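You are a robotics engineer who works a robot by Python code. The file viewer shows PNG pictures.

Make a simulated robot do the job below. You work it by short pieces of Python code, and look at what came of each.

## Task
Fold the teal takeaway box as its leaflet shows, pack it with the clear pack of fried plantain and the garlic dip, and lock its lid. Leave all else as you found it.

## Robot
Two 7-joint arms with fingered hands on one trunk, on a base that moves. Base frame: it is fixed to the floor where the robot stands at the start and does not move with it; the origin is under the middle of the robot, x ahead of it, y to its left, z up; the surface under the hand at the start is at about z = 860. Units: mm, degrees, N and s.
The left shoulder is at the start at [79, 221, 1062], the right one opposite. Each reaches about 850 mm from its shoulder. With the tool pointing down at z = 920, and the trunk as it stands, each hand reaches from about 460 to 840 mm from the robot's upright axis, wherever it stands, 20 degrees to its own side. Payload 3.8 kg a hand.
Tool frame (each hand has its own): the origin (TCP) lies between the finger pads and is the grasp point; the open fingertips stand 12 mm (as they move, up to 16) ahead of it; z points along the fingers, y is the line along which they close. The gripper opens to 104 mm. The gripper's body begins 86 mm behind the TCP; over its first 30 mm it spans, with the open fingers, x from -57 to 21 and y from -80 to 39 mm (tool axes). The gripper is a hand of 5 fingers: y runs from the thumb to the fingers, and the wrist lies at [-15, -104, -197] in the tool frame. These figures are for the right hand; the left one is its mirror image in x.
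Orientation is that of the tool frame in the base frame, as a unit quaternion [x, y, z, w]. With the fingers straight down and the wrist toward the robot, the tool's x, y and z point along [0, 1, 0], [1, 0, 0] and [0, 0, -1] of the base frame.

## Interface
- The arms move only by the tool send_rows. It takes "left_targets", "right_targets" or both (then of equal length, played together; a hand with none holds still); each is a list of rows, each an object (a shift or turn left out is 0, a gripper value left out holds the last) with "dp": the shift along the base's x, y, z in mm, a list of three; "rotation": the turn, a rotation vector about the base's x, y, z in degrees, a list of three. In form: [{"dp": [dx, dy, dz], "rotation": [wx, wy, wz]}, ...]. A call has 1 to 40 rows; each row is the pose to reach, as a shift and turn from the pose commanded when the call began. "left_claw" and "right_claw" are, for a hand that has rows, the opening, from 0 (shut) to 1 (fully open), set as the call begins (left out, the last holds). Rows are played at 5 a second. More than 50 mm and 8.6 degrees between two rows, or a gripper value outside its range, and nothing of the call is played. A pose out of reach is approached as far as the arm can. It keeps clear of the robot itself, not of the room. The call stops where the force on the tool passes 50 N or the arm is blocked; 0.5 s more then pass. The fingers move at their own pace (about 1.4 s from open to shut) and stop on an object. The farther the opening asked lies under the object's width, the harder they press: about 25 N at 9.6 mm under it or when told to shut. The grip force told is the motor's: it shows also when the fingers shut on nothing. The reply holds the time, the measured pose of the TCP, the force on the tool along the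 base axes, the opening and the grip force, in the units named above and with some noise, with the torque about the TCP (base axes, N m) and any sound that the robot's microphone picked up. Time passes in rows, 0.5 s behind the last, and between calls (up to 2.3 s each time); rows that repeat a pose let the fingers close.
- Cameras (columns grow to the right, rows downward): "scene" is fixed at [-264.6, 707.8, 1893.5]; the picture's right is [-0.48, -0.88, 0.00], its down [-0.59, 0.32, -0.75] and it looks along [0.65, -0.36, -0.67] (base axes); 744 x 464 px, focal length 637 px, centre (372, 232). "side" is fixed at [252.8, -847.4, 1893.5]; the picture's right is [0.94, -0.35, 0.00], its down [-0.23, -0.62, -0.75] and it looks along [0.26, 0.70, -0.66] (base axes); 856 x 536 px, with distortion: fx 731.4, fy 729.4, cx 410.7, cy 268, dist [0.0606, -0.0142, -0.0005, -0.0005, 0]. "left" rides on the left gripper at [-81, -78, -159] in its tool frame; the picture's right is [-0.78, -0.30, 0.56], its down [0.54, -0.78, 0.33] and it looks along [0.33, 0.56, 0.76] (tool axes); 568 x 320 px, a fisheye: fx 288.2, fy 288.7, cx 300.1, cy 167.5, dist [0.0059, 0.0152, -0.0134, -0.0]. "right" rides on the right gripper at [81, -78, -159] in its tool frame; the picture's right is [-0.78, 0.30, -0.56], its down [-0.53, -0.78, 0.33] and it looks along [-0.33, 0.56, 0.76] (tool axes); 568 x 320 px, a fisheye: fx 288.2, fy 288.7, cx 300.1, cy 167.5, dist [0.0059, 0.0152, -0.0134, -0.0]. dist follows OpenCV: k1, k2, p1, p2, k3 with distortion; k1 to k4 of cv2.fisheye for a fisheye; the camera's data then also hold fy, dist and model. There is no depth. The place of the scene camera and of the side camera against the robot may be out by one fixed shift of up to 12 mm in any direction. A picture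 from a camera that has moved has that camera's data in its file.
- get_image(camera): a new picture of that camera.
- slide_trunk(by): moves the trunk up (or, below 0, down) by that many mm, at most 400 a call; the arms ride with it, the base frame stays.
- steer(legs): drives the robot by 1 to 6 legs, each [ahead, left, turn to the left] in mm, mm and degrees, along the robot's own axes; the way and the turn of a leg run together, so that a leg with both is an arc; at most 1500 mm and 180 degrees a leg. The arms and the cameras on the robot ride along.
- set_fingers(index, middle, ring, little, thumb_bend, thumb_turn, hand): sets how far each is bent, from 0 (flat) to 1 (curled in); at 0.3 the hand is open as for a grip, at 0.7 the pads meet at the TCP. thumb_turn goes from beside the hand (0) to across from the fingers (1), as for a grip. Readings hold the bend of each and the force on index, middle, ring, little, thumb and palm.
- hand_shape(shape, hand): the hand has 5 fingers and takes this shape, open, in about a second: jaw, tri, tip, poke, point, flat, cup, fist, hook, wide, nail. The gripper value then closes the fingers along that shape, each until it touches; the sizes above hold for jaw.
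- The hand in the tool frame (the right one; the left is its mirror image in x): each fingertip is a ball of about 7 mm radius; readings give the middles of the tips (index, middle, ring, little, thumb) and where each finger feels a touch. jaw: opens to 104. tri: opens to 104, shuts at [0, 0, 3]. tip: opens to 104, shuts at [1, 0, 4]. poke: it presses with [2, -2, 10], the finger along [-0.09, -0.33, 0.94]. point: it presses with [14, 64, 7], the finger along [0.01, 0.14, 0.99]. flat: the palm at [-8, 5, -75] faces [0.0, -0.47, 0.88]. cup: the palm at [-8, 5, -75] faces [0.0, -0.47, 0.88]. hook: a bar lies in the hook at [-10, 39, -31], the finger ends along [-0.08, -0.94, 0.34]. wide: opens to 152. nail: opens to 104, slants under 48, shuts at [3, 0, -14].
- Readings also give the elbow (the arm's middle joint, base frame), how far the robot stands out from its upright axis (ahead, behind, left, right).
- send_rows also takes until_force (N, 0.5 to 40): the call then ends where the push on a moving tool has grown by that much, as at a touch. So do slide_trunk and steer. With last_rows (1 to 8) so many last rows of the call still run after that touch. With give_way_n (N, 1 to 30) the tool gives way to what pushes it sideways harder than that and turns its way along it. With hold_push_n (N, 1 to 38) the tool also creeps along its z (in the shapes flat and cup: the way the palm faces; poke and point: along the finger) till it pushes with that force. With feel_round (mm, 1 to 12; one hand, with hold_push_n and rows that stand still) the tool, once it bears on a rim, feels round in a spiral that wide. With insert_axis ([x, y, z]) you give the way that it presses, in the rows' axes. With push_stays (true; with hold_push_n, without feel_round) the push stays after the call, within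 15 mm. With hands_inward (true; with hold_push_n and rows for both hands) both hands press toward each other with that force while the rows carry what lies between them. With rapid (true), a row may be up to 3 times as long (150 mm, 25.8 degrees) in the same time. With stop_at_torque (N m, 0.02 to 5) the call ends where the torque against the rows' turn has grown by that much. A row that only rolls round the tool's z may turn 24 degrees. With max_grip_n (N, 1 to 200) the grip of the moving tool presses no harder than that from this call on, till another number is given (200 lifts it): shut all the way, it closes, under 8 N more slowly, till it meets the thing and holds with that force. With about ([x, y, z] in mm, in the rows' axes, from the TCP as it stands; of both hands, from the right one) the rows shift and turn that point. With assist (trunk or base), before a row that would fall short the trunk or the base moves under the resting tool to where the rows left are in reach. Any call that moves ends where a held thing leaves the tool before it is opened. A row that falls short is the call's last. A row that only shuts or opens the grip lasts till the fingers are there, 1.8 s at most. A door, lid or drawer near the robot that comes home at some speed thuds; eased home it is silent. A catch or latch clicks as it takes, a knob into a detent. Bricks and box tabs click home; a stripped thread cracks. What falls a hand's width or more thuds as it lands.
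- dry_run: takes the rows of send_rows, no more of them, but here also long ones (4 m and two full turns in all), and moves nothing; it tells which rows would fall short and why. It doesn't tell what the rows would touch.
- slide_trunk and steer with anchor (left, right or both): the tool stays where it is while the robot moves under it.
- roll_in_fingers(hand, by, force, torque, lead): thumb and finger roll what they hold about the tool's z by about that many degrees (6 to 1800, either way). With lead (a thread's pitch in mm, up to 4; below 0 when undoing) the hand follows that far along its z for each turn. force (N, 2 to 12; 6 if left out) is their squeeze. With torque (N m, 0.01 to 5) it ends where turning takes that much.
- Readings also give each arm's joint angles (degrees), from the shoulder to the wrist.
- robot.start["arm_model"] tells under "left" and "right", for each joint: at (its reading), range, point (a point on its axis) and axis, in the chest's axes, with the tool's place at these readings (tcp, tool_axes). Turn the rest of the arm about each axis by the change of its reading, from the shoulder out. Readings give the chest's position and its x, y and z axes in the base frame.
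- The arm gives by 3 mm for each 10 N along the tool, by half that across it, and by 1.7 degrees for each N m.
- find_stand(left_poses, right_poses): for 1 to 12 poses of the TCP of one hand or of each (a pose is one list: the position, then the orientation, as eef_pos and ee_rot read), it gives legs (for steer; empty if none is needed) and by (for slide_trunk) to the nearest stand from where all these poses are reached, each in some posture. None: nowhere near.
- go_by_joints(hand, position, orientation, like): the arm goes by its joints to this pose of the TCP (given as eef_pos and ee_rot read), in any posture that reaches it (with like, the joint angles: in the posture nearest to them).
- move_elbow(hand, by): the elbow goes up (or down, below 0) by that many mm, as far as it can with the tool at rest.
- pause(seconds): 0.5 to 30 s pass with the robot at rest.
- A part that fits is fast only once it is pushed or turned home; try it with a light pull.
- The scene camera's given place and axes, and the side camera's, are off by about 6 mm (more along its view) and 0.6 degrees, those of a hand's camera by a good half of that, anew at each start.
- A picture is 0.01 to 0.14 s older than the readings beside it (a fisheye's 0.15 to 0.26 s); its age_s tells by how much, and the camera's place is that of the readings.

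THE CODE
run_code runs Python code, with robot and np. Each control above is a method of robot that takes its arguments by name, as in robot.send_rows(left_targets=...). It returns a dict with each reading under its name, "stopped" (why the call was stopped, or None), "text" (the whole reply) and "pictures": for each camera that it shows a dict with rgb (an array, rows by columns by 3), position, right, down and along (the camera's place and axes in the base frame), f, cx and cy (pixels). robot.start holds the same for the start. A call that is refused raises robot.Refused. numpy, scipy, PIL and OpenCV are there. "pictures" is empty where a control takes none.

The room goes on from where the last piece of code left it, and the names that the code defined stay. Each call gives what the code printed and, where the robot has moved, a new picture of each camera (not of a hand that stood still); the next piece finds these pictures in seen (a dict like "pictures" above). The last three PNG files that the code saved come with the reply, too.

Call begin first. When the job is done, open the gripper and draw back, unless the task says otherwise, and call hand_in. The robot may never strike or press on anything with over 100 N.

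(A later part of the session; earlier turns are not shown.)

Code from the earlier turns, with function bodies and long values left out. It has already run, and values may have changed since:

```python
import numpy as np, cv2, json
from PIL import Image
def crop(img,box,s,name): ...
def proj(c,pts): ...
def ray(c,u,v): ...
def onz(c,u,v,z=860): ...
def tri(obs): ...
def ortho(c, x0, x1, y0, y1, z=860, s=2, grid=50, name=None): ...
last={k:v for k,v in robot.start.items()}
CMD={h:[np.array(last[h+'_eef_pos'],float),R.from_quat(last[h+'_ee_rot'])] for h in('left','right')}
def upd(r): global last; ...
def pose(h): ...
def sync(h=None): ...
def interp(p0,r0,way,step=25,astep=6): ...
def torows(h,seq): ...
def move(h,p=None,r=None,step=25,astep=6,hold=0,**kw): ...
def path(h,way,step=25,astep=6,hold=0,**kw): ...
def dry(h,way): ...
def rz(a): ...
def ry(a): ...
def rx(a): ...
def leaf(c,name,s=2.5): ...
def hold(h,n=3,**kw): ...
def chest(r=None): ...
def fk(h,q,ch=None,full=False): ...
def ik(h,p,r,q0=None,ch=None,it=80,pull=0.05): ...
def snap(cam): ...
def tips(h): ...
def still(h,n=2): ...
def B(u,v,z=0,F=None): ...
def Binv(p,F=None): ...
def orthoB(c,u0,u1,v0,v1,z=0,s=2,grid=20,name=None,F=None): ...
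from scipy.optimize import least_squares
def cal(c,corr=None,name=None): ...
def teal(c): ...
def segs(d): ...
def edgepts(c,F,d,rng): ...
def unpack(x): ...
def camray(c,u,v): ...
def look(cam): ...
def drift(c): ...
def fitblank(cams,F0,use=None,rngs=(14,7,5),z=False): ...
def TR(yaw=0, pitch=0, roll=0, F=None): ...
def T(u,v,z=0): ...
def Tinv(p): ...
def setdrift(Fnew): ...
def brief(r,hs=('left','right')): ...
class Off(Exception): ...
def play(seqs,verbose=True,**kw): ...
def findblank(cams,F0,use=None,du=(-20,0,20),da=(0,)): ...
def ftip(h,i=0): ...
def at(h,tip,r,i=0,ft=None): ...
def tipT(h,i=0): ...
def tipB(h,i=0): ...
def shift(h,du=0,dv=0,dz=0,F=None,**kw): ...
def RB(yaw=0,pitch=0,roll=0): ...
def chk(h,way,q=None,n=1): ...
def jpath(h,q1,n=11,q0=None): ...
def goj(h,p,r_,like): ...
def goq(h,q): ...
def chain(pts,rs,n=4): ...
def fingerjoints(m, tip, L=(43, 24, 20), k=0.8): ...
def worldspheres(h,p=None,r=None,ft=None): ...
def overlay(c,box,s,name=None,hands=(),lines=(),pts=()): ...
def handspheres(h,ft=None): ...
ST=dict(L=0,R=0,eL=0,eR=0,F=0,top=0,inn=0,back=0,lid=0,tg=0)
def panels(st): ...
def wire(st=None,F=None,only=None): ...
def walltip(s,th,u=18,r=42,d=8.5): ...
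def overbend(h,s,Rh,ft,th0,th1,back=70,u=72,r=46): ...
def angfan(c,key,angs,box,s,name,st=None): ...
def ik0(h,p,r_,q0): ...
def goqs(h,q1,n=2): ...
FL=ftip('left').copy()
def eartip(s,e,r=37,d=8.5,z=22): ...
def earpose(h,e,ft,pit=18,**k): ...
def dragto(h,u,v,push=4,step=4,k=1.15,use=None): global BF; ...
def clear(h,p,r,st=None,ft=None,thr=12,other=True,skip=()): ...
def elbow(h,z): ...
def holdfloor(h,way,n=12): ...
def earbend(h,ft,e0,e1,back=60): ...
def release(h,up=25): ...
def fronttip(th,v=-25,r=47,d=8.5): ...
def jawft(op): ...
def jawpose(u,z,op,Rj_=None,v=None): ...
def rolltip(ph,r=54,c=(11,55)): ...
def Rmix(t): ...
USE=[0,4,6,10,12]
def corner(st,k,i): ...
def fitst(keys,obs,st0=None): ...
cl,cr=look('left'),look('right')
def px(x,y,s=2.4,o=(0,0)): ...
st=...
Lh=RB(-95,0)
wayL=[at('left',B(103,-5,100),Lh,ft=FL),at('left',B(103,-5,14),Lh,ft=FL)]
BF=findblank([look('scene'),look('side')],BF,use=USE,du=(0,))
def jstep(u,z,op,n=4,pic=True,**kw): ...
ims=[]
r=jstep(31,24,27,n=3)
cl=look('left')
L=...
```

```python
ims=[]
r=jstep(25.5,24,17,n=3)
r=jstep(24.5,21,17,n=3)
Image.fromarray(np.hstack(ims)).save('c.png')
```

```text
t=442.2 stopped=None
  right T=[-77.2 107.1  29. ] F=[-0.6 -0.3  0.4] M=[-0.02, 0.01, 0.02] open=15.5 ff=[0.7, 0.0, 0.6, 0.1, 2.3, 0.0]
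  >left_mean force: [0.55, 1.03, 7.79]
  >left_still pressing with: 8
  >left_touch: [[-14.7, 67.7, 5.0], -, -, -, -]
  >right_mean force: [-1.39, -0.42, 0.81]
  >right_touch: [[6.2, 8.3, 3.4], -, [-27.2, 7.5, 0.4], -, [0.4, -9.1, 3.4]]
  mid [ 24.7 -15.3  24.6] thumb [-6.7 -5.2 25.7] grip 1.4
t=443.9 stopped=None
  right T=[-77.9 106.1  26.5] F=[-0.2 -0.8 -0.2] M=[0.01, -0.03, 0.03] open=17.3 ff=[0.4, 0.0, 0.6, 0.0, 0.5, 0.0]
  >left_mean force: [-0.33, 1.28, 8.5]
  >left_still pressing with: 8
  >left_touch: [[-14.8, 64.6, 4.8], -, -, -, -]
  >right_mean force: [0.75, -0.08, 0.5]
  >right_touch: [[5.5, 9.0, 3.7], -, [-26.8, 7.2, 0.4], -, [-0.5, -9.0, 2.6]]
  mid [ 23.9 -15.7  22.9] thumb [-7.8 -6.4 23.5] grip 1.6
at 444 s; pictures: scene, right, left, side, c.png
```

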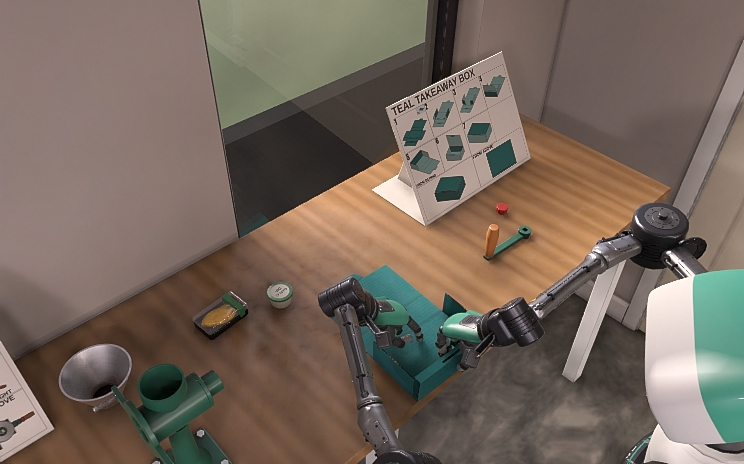

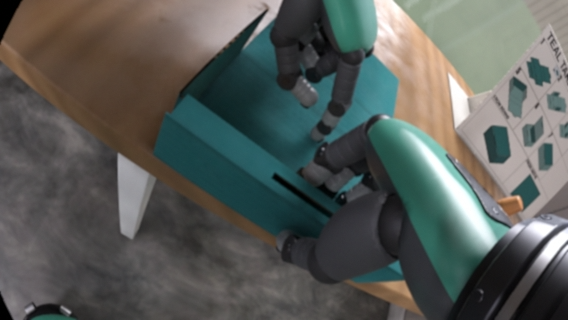

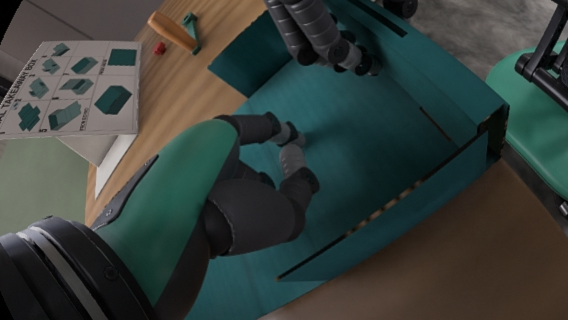

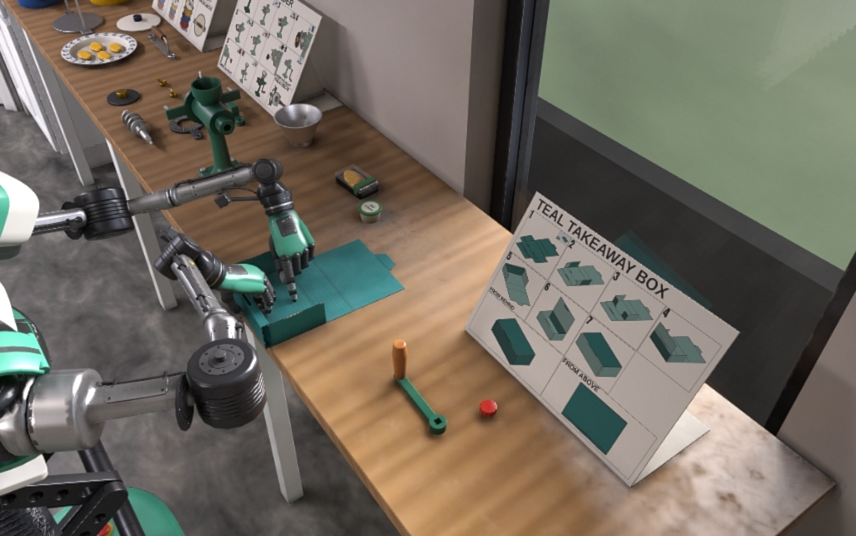

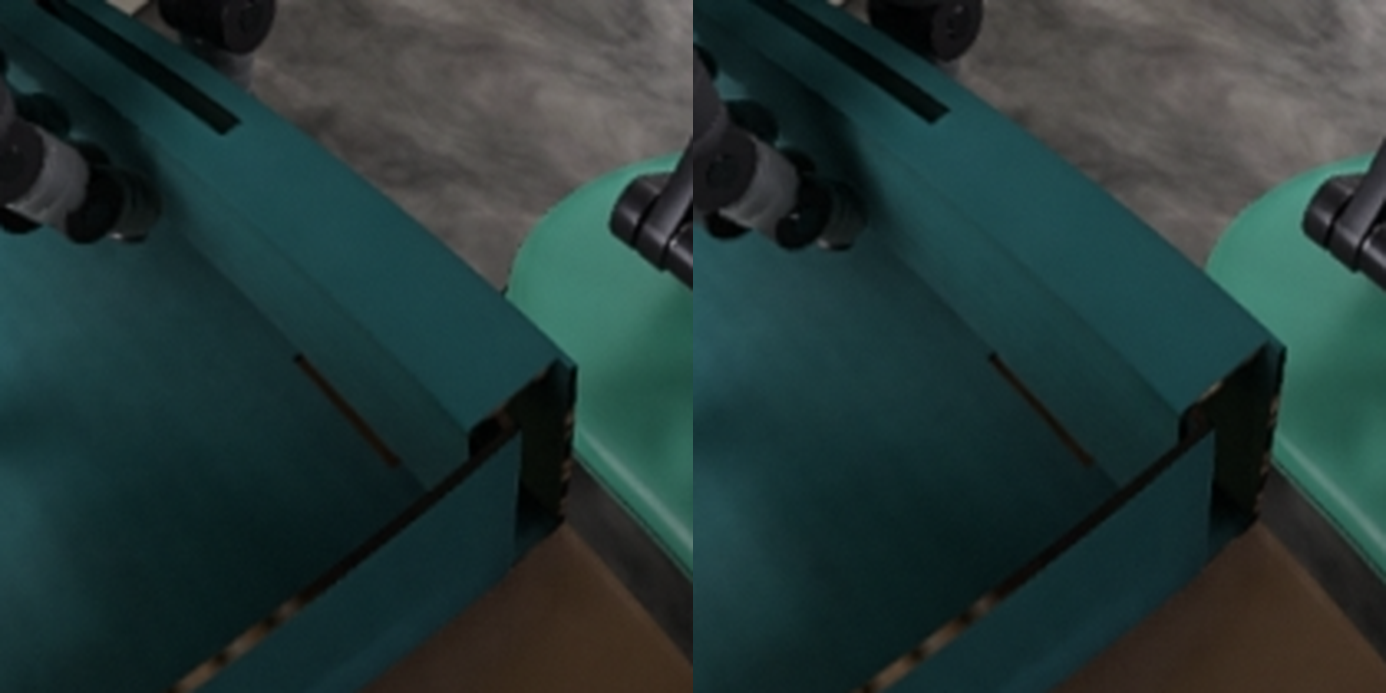

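```python
import inspect
import dis
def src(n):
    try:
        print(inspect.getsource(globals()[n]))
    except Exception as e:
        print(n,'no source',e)
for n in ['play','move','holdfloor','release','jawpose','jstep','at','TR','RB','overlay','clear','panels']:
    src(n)
cs={k:look(k) for k in ['scene','side','left','right']}
from PIL import Image
for k in cs: print(k, cs[k]['rgb'].shape)
Image.fromarray(cs['side']['rgb']).resize((1712,1072),Image.LANCZOS).save('a.png')
Image.fromarray(cs['scene']['rgb']).resize((1488,928),Image.LANCZOS).save('b.png')
im=np.vstack([cs['left']['rgb'],cs['right']['rgb']])
Image.fromarray(im).resize((1136,1280),Image.LANCZOS).save('c.png')
```

```text
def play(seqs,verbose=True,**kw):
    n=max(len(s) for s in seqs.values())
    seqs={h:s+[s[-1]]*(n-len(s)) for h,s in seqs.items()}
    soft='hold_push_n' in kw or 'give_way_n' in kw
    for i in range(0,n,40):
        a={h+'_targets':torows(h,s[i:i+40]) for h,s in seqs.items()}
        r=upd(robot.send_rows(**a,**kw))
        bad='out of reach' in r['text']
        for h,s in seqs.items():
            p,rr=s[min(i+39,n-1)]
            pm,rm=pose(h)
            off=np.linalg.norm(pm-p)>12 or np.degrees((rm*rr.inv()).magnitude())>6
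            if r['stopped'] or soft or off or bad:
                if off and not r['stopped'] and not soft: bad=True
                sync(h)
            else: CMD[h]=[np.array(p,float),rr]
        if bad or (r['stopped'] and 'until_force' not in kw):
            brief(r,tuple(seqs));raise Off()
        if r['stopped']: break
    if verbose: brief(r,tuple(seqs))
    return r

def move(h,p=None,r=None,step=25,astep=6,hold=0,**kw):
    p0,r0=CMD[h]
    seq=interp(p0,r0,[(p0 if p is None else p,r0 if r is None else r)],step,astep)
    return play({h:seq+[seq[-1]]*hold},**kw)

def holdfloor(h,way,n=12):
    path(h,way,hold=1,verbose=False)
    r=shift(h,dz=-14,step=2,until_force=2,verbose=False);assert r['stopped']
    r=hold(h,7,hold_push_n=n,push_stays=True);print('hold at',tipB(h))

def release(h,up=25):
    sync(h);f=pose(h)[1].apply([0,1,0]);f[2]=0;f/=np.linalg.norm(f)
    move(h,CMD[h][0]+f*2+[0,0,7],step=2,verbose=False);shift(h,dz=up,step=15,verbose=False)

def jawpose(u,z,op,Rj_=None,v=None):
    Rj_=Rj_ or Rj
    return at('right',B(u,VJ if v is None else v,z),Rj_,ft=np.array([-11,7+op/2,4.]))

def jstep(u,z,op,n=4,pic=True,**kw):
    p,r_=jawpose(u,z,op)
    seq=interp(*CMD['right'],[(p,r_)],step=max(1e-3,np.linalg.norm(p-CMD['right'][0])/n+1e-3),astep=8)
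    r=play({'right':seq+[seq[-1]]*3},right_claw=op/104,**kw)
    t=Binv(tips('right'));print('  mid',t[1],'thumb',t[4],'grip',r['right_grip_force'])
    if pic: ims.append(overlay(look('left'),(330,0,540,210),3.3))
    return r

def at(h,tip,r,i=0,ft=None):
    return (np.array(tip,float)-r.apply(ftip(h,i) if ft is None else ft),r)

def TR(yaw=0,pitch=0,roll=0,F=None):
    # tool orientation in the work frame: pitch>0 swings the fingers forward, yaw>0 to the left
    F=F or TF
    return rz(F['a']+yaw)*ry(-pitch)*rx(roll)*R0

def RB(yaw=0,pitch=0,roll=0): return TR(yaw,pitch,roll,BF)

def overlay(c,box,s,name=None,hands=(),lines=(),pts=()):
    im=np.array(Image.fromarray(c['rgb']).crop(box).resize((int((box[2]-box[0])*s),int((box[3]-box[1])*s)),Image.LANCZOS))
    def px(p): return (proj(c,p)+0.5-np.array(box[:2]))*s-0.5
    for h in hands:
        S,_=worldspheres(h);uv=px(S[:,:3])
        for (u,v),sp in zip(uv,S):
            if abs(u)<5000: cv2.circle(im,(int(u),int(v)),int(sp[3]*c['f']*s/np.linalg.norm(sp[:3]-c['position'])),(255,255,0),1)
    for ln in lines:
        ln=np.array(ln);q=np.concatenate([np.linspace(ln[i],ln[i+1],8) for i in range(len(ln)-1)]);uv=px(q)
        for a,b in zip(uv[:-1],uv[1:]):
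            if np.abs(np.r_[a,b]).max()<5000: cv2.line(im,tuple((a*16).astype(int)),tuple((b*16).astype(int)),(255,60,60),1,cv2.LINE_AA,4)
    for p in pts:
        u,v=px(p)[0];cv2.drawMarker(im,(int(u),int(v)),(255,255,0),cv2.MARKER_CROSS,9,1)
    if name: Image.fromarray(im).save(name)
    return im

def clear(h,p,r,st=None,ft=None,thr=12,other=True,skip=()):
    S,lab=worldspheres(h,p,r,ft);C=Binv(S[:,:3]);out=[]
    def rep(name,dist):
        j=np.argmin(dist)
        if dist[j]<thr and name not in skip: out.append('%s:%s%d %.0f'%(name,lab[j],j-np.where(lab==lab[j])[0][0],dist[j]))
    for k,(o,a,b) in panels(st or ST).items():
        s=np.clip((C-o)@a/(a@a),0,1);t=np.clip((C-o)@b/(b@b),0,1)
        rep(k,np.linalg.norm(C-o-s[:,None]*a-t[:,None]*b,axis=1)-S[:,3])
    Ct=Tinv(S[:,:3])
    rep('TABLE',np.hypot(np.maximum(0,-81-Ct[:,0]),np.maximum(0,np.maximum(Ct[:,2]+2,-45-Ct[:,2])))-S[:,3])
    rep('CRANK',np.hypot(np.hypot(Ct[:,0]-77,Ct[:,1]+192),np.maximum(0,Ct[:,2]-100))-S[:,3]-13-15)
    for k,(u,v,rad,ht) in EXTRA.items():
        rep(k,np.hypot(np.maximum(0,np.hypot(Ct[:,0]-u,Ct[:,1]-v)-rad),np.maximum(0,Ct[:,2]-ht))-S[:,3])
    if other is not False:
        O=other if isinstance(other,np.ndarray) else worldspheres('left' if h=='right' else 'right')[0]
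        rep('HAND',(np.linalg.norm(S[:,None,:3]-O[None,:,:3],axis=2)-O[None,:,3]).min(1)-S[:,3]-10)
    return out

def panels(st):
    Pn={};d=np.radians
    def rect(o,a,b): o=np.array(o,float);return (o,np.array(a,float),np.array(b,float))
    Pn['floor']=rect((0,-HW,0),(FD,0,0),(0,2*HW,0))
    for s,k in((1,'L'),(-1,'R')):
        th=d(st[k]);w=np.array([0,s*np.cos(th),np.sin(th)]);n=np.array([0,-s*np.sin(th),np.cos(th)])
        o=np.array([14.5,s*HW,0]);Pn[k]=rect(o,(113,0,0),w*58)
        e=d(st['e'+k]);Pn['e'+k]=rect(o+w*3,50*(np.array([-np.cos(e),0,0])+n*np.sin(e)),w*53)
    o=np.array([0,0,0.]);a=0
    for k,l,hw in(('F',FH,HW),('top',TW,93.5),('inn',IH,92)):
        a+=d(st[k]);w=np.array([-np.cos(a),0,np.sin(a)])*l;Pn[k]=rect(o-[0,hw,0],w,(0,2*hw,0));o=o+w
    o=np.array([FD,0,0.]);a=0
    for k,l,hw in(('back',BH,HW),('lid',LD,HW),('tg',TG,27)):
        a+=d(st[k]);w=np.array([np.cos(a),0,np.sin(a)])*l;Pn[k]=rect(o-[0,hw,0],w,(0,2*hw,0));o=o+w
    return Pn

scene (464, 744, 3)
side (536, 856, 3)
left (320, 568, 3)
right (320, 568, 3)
at 444 s; pictures: a.png, b.png, c.png
```

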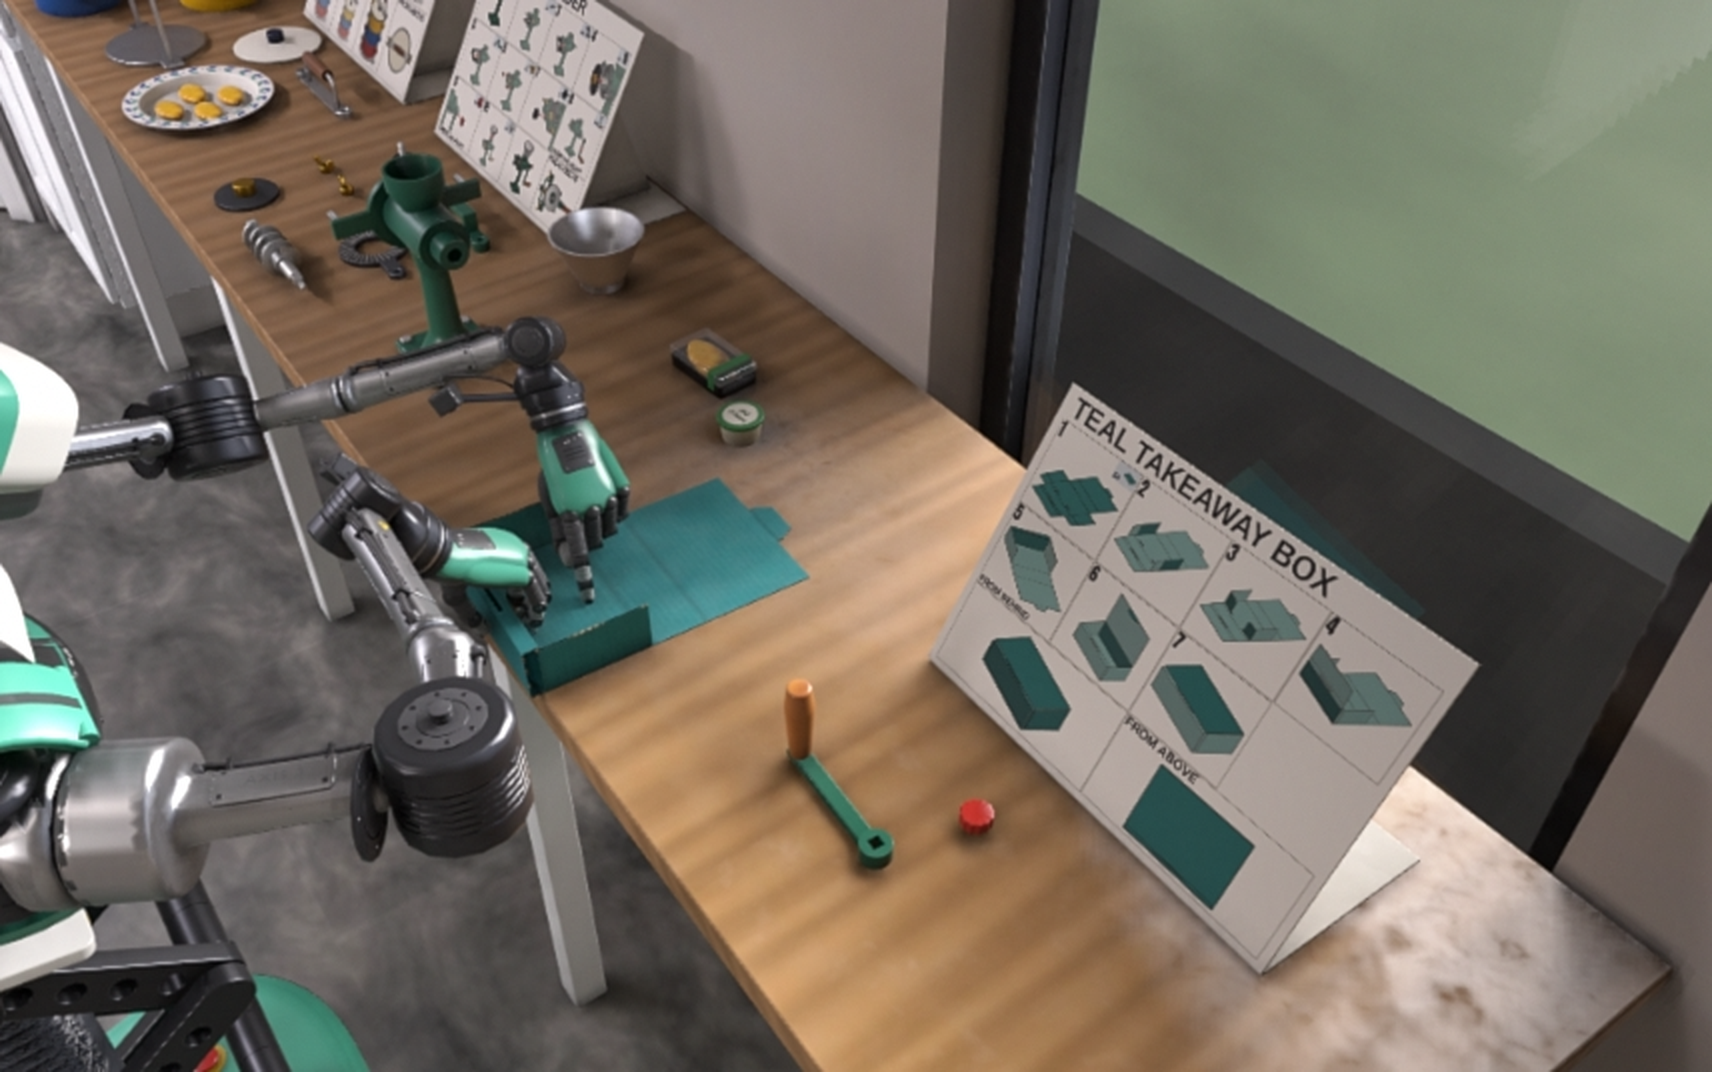

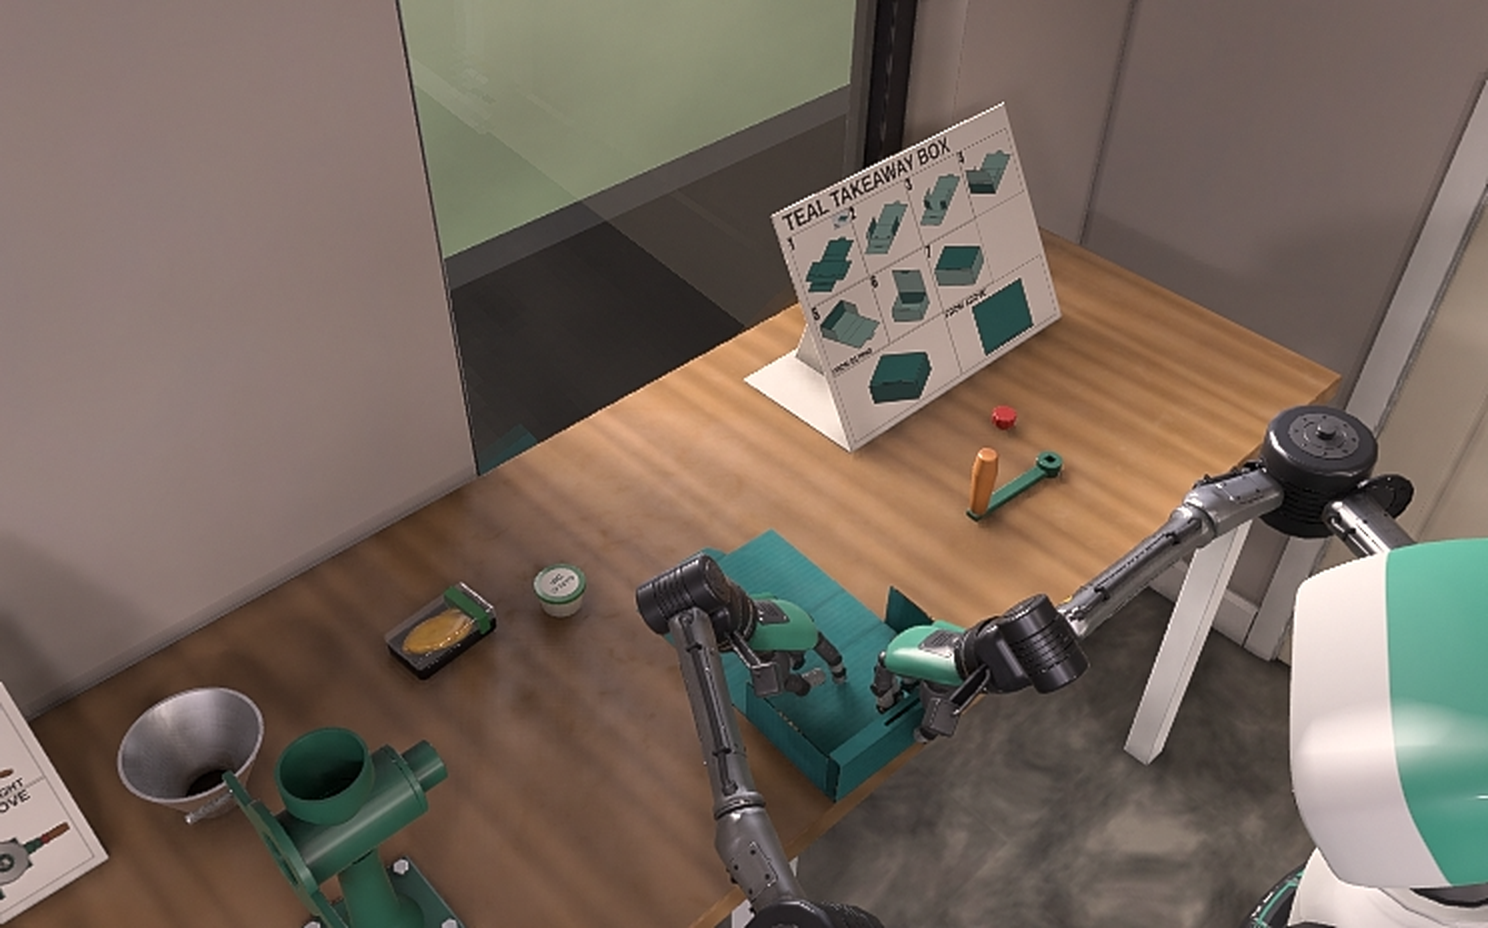

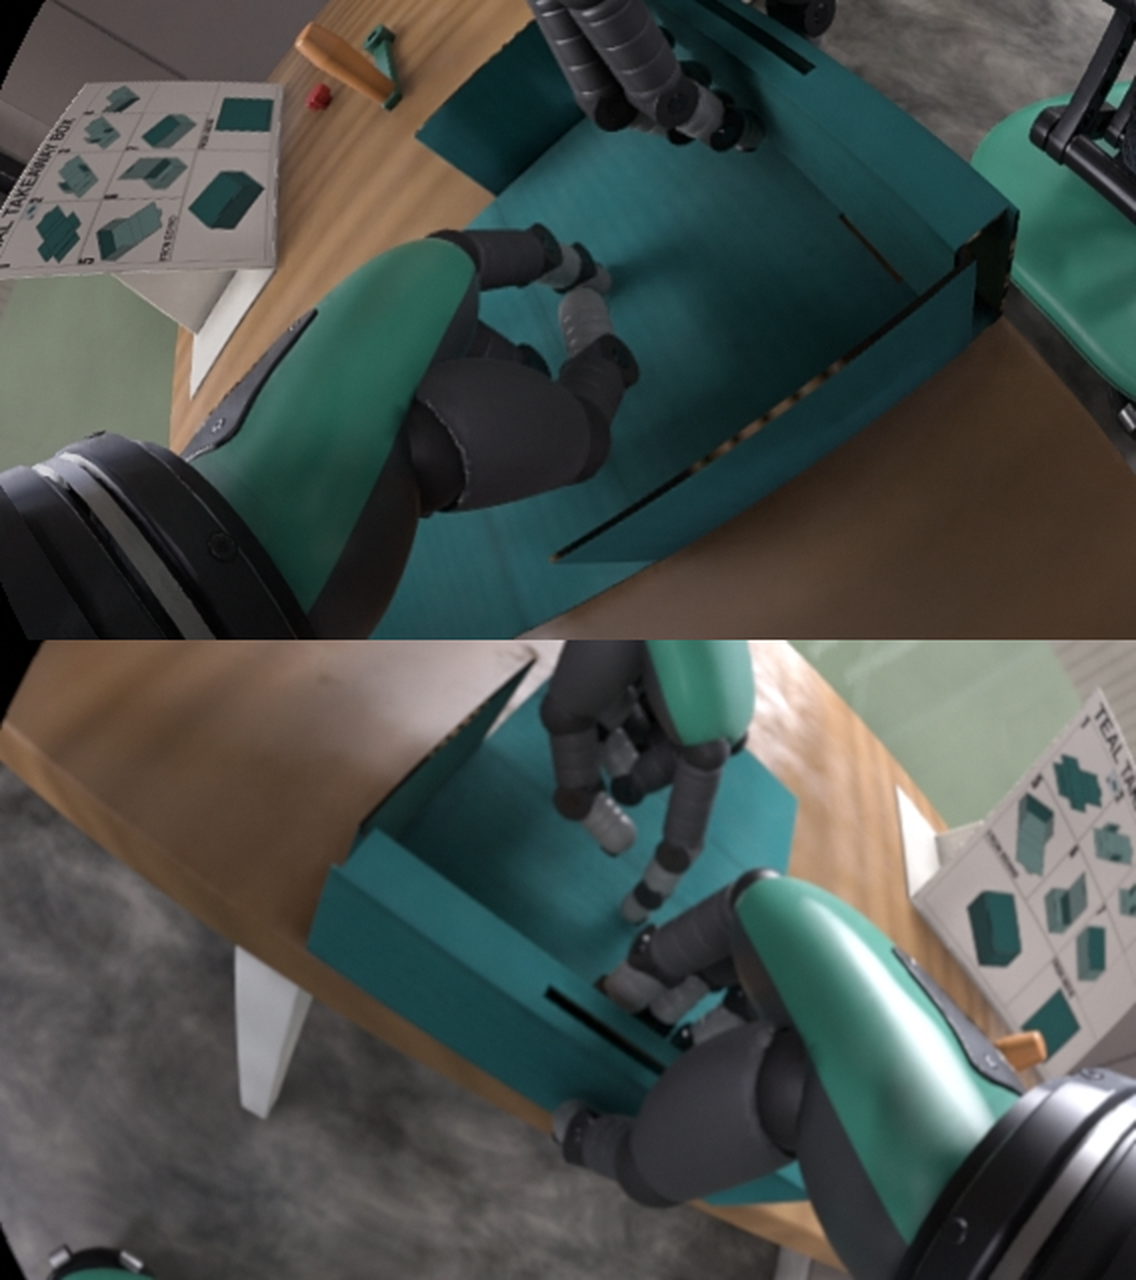

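```python
print(tipB('left'), Binv(tips('right')))
for yaw in (-95,-80,-65,-50):
  for v in (50,60):
    p,r_=at('left',B(12,v,64),RB(yaw,0))
    print(yaw,v,clear('left',p,r_,thr=15), ik0('left',p,r_,last['left_joint angles']) )
```

```text
[103.2  -4.6   3.7] [[ 22.5   1.2  22.9]
 [ 23.9 -15.7  22.9]
 [ 22.9 -32.6  26.2]
 [ 22.9 -47.4  39.1]
 [ -7.8  -6.4  23.5]]
[ 68.2  33.  -40.2  90.2  91.3 -95.7 -51. ] 0.0 0.0 elbow [-272.4  485.4  125.7]
-95 50 ['eL:index12 0', 'F:index12 7', 'top:index12 1', 'inn:index12 2'] [ 68.2  33.  -40.2  90.2  91.3 -95.7 -51. ]
[ 67.9  34.  -39.6  90.1  91.9 -96.2 -52. ] 0.0 0.0 elbow [-275.4  490.4  126.3]
-95 60 ['eL:index12 0', 'F:index12 7', 'top:index12 1', 'inn:index12 2'] [ 67.9  34.  -39.6  90.1  91.9 -96.2 -52. ]
[ 63.2  39.2 -38.1 102.2  87.  -88.5 -34.3] 0.0 0.0 elbow [-297.4  513.   117.4]
-80 50 ['eL:index12 0', 'F:index12 7', 'top:index12 1', 'inn:index12 2'] [ 63.2  39.2 -38.1 102.2  87.  -88.5 -34.3]
[ 62.7  40.4 -37.4 102.1  87.8 -88.7 -35.4] 0.0 0.0 elbow [-301.2  518.1  118.3]
-80 60 ['eL:index12 0', 'F:index12 7', 'top:index12 1', 'inn:index12 2'] [ 62.7  40.4 -37.4 102.1  87.8 -88.7 -35.4]
[ 59.3  44.4 -37.3 113.1  80.  -82.9 -16. ] 0.0 0.0 elbow [-318.6  533.8  115.2]
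-65 50 ['eL:index12 0', 'F:index12 7', 'top:index12 1', 'inn:index12 2'] [ 59.3  44.4 -37.3 113.1  80.  -82.9 -16. ]
[ 58.6  45.7 -36.3 113.   81.1 -82.9 -17.2] 0.0 0.0 elbow [-323.5  539.2  116.6]
-65 60 ['eL:index12 0', 'F:index12 7', 'top:index12 1', 'inn:index12 2'] [ 58.6  45.7 -36.3 113.   81.1 -82.9 -17.2]
[ 57.2  47.4 -37.9 122.5  70.4 -81.1   4.2] 0.0 0.0 elbow [-331.   545.   115.5]
-50 50 ['eL:index12 0', 'F:index12 7', 'top:index12 1', 'inn:index12 2'] [ 57.2  47.4 -37.9 122.5  70.4 -81.1   4.2]
[ 56.4  49.  -36.7 122.5  71.6 -80.6   2.9] 0.0 0.0 elbow [-337.   551.2  117.6]
-50 60 ['eL:index12 0', 'F:index12 7', 'top:index12 1', 'inn:index12 2'] [ 56.4  49.  -36.7 122.5  71.6 -80.6   2.9]
at 444 s; pictures: none, as the robot has not moved
```

```python
release('left',80)
print(tipB('left'))
Lh=RB(-85,0)
p,r_=at('left',B(13,52,90),Lh)
r=move('left',p,r_,step=20,hold=2)
p,r_=at('left',B(13,52,72),Lh)
r=move('left',p,r_,step=8,hold=2)
print(tipB('left'))
a=overlay(look('left'),(200,0,568,260),3,'a.png')
b=overlay(look('right'),(120,40,420,300),3.5,'b.png')
```

```text
[102.1  -4.3  88.5]
t=449.0 stopped=None
  left T=[-59.2 227.3  85.5] F=[-0.2  0.6 -1. ] M=[-0.01, -0.01, -0.02] open=0.0 ff=[0.0, 0.0, 0.1, 0.0, 0.0, 0.1]
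  >left_mean force: [-0.31, -0.04, 0.51]
  >right_mean force: [-0.34, -0.34, 0.17]
  >right_touch: [[7.2, 9.5, 3.7], -, [-27.3, 7.1, 1.2], -, [-0.2, -9.3, 3.5]]
t=450.1 stopped=None
  left T=[-58.6 227.1  68.6] F=[-0.2  0.3  0.4] M=[0.02, 0.03, 0.0] open=0.0 ff=[0.0, 0.0, 0.0, 0.0, 0.0, 0.1]
  >left_mean force: [-0.03, 0.19, -0.49]
  >right_mean force: [-0.2, -0.17, 1.25]
  >right_touch: [[7.0, 9.5, 4.3], -, [-27.2, 6.6, 1.0], -, [-1.0, -9.3, 3.3]]
[12.3 52.6 67.7]
at 450 s; pictures: scene, left, side, a.png, b.png
```

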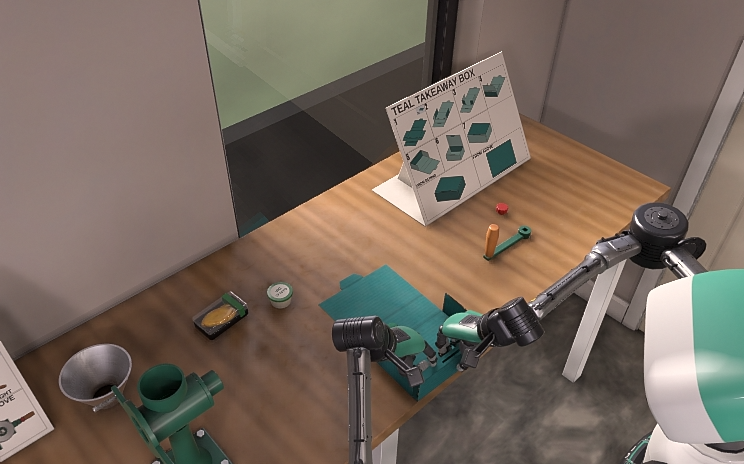

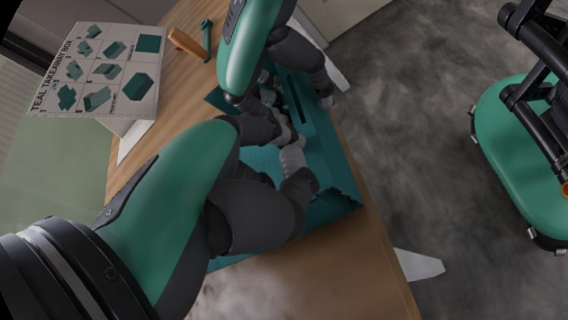

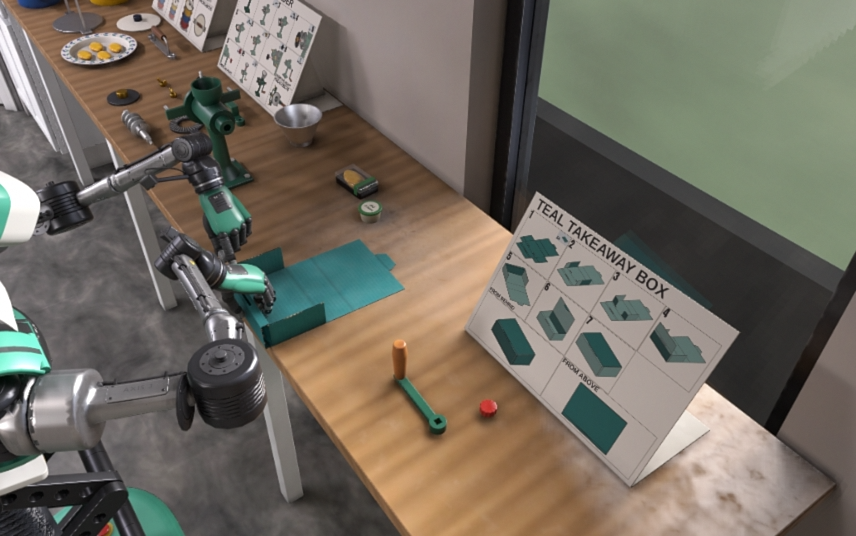

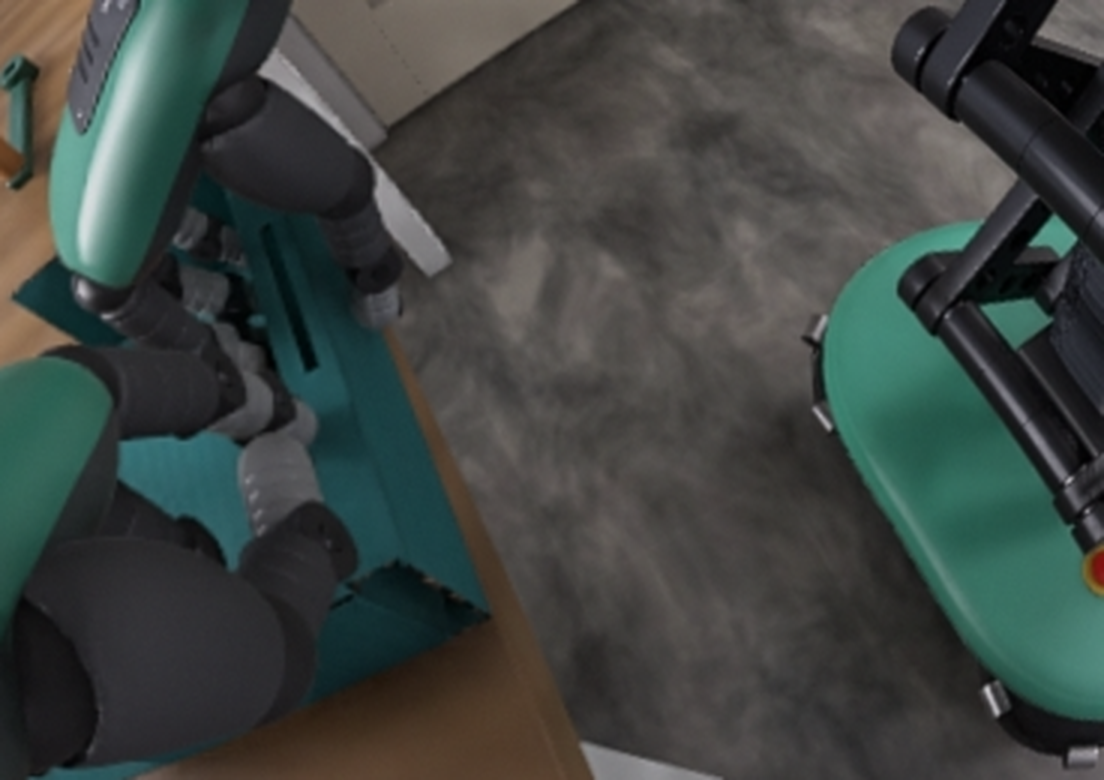

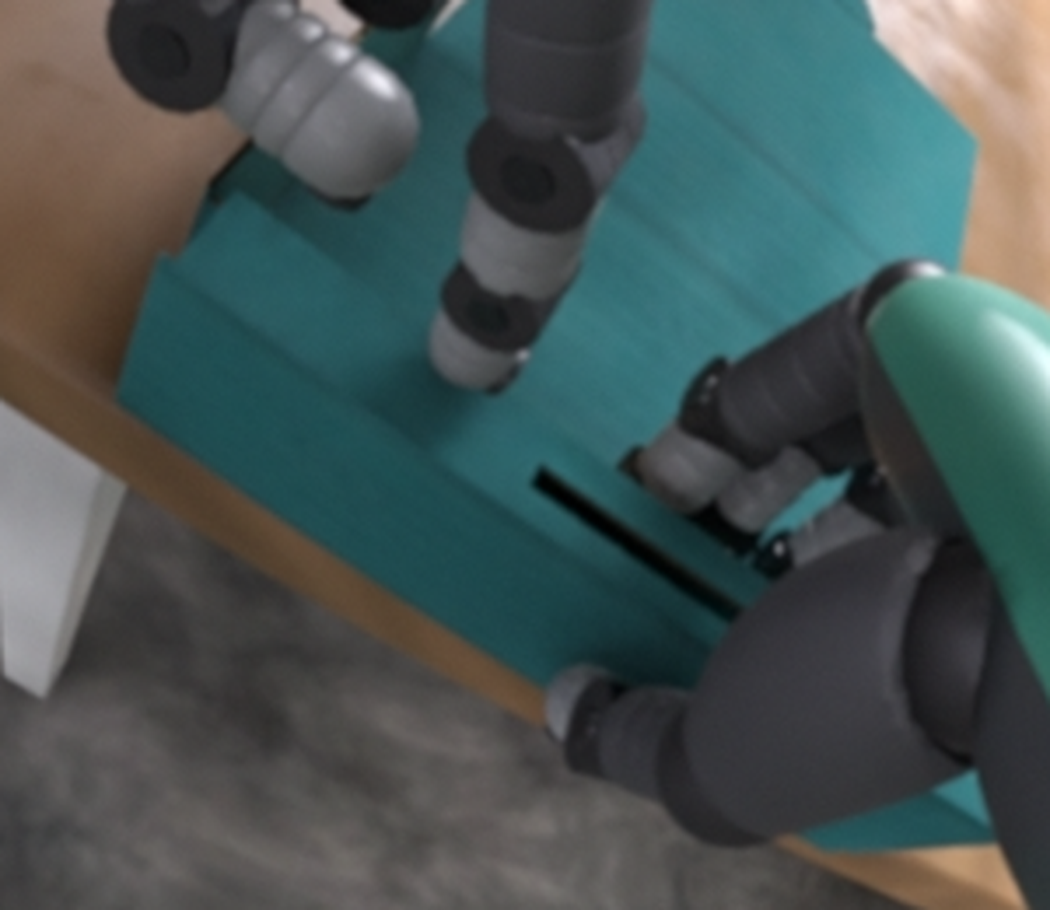

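```python
r=shift('left',dz=-12,step=1.5,until_force=1.5);print(tipB('left'))
for n in (3,6):
    r=hold('left',6,hold_push_n=n,push_stays=True);print(n,tipB('left'),Binv(tips('right'))[[1,4]])
a=overlay(look('left'),(200,0,568,260),3,'a.png')
b=overlay(look('right'),(120,40,420,300),3.5,'b.png')
```

```text
t=451.5 stopped=stopped in row 4 (left hand): the force on the tool changed by as much as was asked; the commanded pose now lies on the row's line, as far along as the tool got
  left T=[-58.1 226.9  64.9] F=[-0.5  0.5 -0.6] M=[0.02, 0.04, 0.06] open=96.1 ff=[0.5, 0.0, 0.0, 0.1, 0.0, 0.0]
  >left_touch: [[-13.7, 62.4, 5.3], -, -, -, -]
  >right_touch: [-, -, [-26.3, 6.8, 0.2], -, [0.1, -9.2, 4.0]]
  >heard: click, click
  >stopped in row 4 (left hand): the force on the tool changed by as much as was asked; the commanded pose now lies on the row's line, as far along as the tool got
[13.  52.2 64.3]
t=453.0 stopped=None
  left T=[-58.9 226.7  64. ] F=[0.3 0.5 4.1] M=[-0.21, -0.01, 0.01] open=0.1 ff=[3.5, 0.0, 0.0, 0.0, 0.0, 0.0]
  >left_mean force: [0.0, 0.12, 2.02]
  >left_still pressing with: 3
  >left_touch: [[-14.5, 64.5, 5.0], -, -, -, -]
  >right_mean force: [-0.01, -0.19, 0.18]
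  >right_touch: [[7.1, 8.3, 4.6], -, [-27.3, 6.1, 0.0], -, [0.3, -8.9, 2.7]]
3 [12.7 51.1 62.7] [[ 24.  -15.4  21.5]
 [ -7.7  -6.1  22.1]]
t=454.4 stopped=None
  left T=[-58.5 226.2  63.7] F=[-0.5 -0.2  5. ] M=[-0.36, -0.03, 0.0] open=0.1 ff=[5.4, 0.0, 0.1, 0.0, 0.0, 0.1]
  >left_mean force: [0.06, 0.43, 5.11]
  >left_still pressing with: 6
  >left_touch: [[-14.9, 66.3, 4.8], -, -, -, -]
  >right_mean force: [0.16, 0.12, 0.19]
  >right_touch: [[6.9, 9.1, 2.9], -, [-27.0, 7.8, 1.1], -, [-0.4, -9.0, 2.9]]
6 [13.  50.6 62.8] [[ 23.9 -15.4  21.5]
 [ -7.8  -6.1  22.1]]
at 454 s; pictures: scene, left, side, a.png, b.png
```

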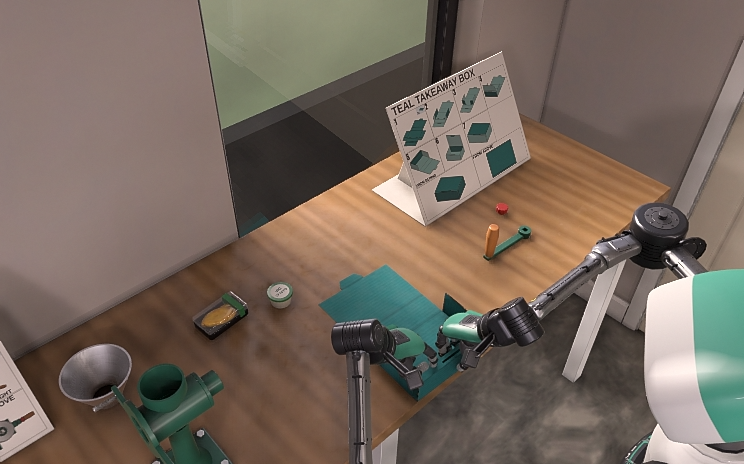

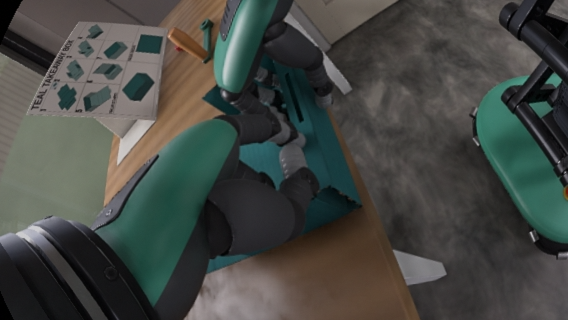

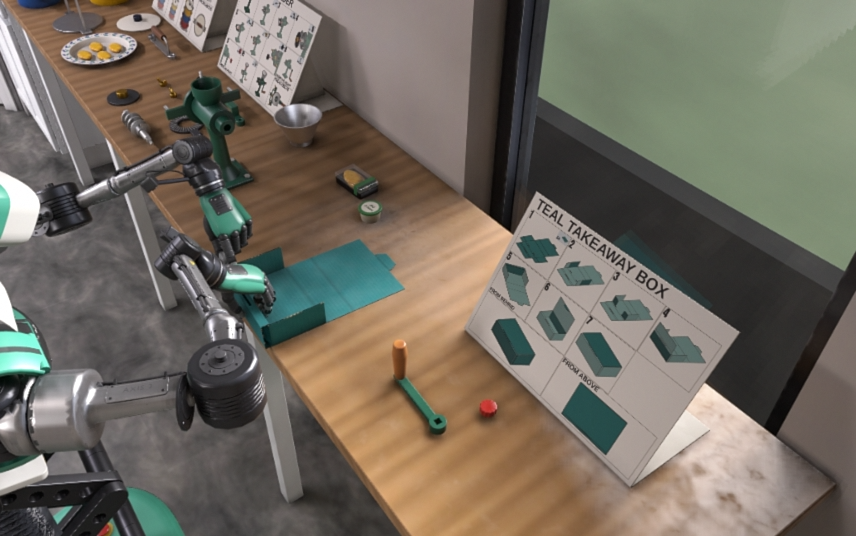

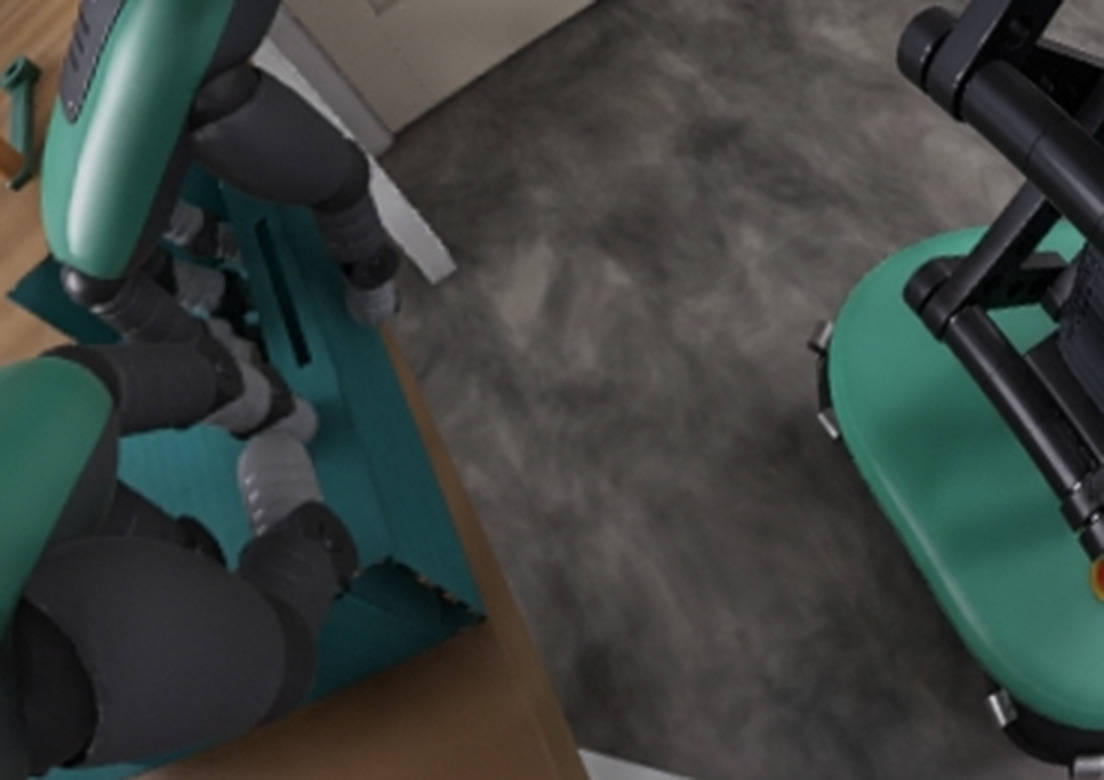

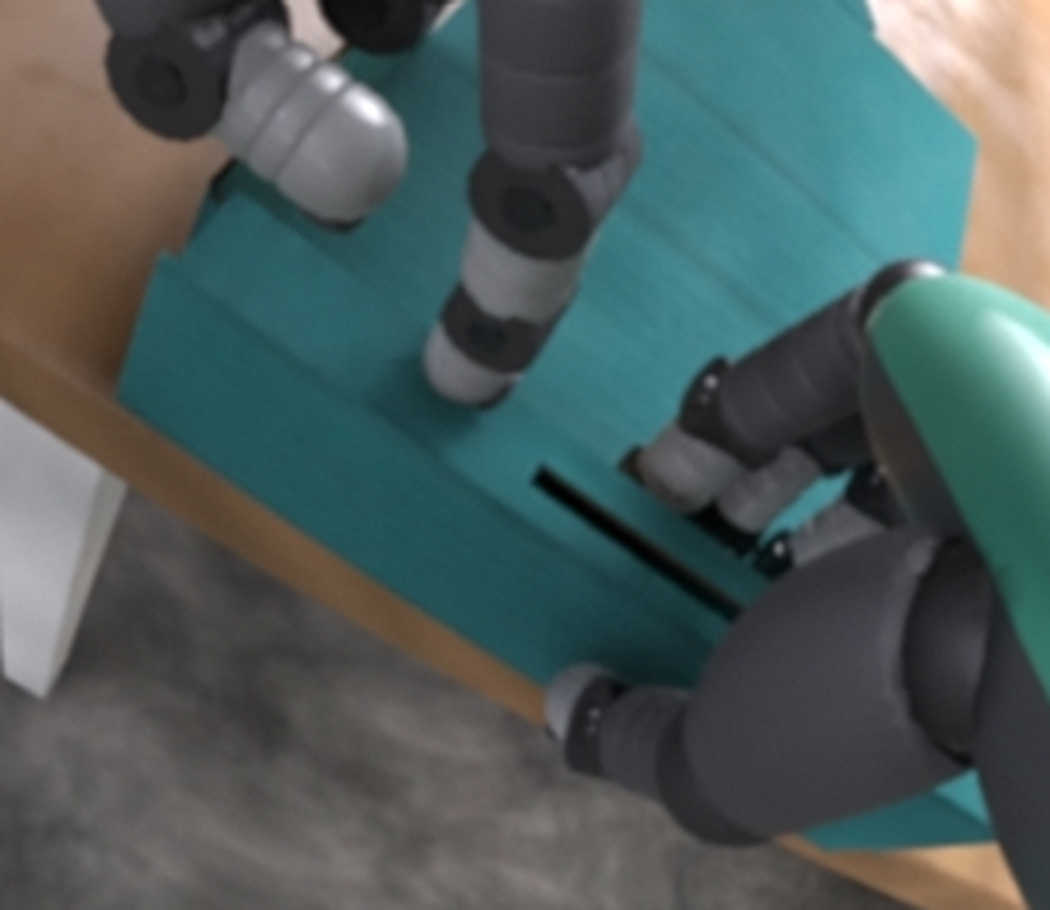

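```python
r=hold('left',8,hold_push_n=12,push_stays=True);print(tipB('left'))
r=upd(robot.pause(seconds=4));brief(r)
print(Binv(tips('right')))
for op in (22,28,36):
    r=hold('right',4,right_claw=op/104);print(op,Binv(tips('right'))[[1,4]],tipB('left'))
a=overlay(look('left'),(200,0,568,260),3,'a.png')
b=overlay(look('right'),(120,40,420,300),3.5,'b.png')
```

```text
t=456.3 stopped=None
  left T=[-58.5 225.7  59.7] F=[ 0.5  2.4 11.2] M=[-0.78, -0.03, 0.03] open=95.9 ff=[11.0, 0.1, 0.0, 0.0, 0.0, 0.0]
  >left_mean force: [-0.69, 2.55, 10.33]
  >left_still pressing with: 12
  >left_touch: [[-16.1, 68.2, 3.5], -, -, -, -]
  >right_mean force: [0.67, -0.21, -0.1]
  >right_touch: [[6.6, 9.3, 3.4], -, [-27.1, 7.9, 1.0], -, [0.2, -8.9, 3.4]]
[12.5 49.7 60.4]
t=460.3 stopped=None
  left T=[-59.4 224.7  63. ] F=[-0.2 -0.3 11.6] M=[-0.77, -0.05, 0.0] open=0.0 ff=[11.8, 0.0, 0.0, 0.0, 0.1, 0.0]
  right T=[-77.2 105.8  25.8] F=[-0.  -0.4  0.4] M=[-0.03, 0.05, -0.01] open=15.2 ff=[0.5, 0.0, 0.6, 0.1, 0.6, 0.2]
  >left_mean force: [-0.32, 0.98, 11.57]
  >left_still pressing with: 12
  >left_touch: [[-16.7, 66.8, 6.0], -, -, -, -]
  >right_mean force: [0.58, 0.12, -0.14]
  >right_touch: [[7.1, 8.9, 4.5], -, [-26.4, 6.9, 0.3], -, [-0.7, -9.0, 3.1]]
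[[ 23.2   0.9  22.2]
 [ 24.7 -15.9  22.2]
 [ 23.2 -32.   24.4]
 [ 23.3 -47.4  37.4]
 [ -7.   -6.7  22.8]]
t=461.6 stopped=None
  right T=[-77.3 105.6  26. ] F=[-0.7  0.1  0.9] M=[0.0, 0.01, -0.02] open=20.4 ff=[0.0, 0.0, 0.0, 0.0, 0.0, 0.1]
  >left_mean force: [0.2, 0.0, 11.82]
  >left_still pressing with: 12
  >left_touch: [[-16.1, 67.4, 4.3], -, -, -, -]
  >right_mean force: [0.15, -0.08, -0.03]
22 [[ 26.7 -16.3  21.2]
 [-10.7  -6.9  23.1]] [11.7 49.  63.1]
t=462.9 stopped=None
  right T=[-77.3 105.6  26. ] F=[ 0.5 -0.2  0. ] M=[0.0, 0.05, -0.03] open=26.3 ff=[0.0, 0.0, 0.1, 0.1, 0.0, 0.0]
  >left_mean force: [0.33, -0.41, 11.46]
  >left_still pressing with: 12
  >left_touch: [[-15.7, 67.6, 5.0], -, -, -, -]
  >right_mean force: [-0.17, -0.2, -0.05]
28 [[ 30.5 -16.   22.4]
 [-12.9  -7.9  23.1]] [11.7 49.  63.1]
t=464.4 stopped=None
  right T=[-77.4 105.7  26. ] F=[ 0.  -0.2  0.2] M=[0.01, 0.0, -0.01] open=33.9 ff=[0.0, 0.0, 0.0, 0.0, 0.0, 0.0]
  >left_mean force: [0.28, 0.14, 11.9]
  >left_still pressing with: 12
  >left_touch: [[-15.1, 64.2, 5.0], -, -, -, -]
  >right_mean force: [0.05, -0.07, -0.02]
36 [[ 33.2 -15.9  21.8]
 [-17.4  -6.6  23.2]] [11.8 49.7 63. ]
at 464 s; pictures: scene, right, side, a.png, b.png
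```

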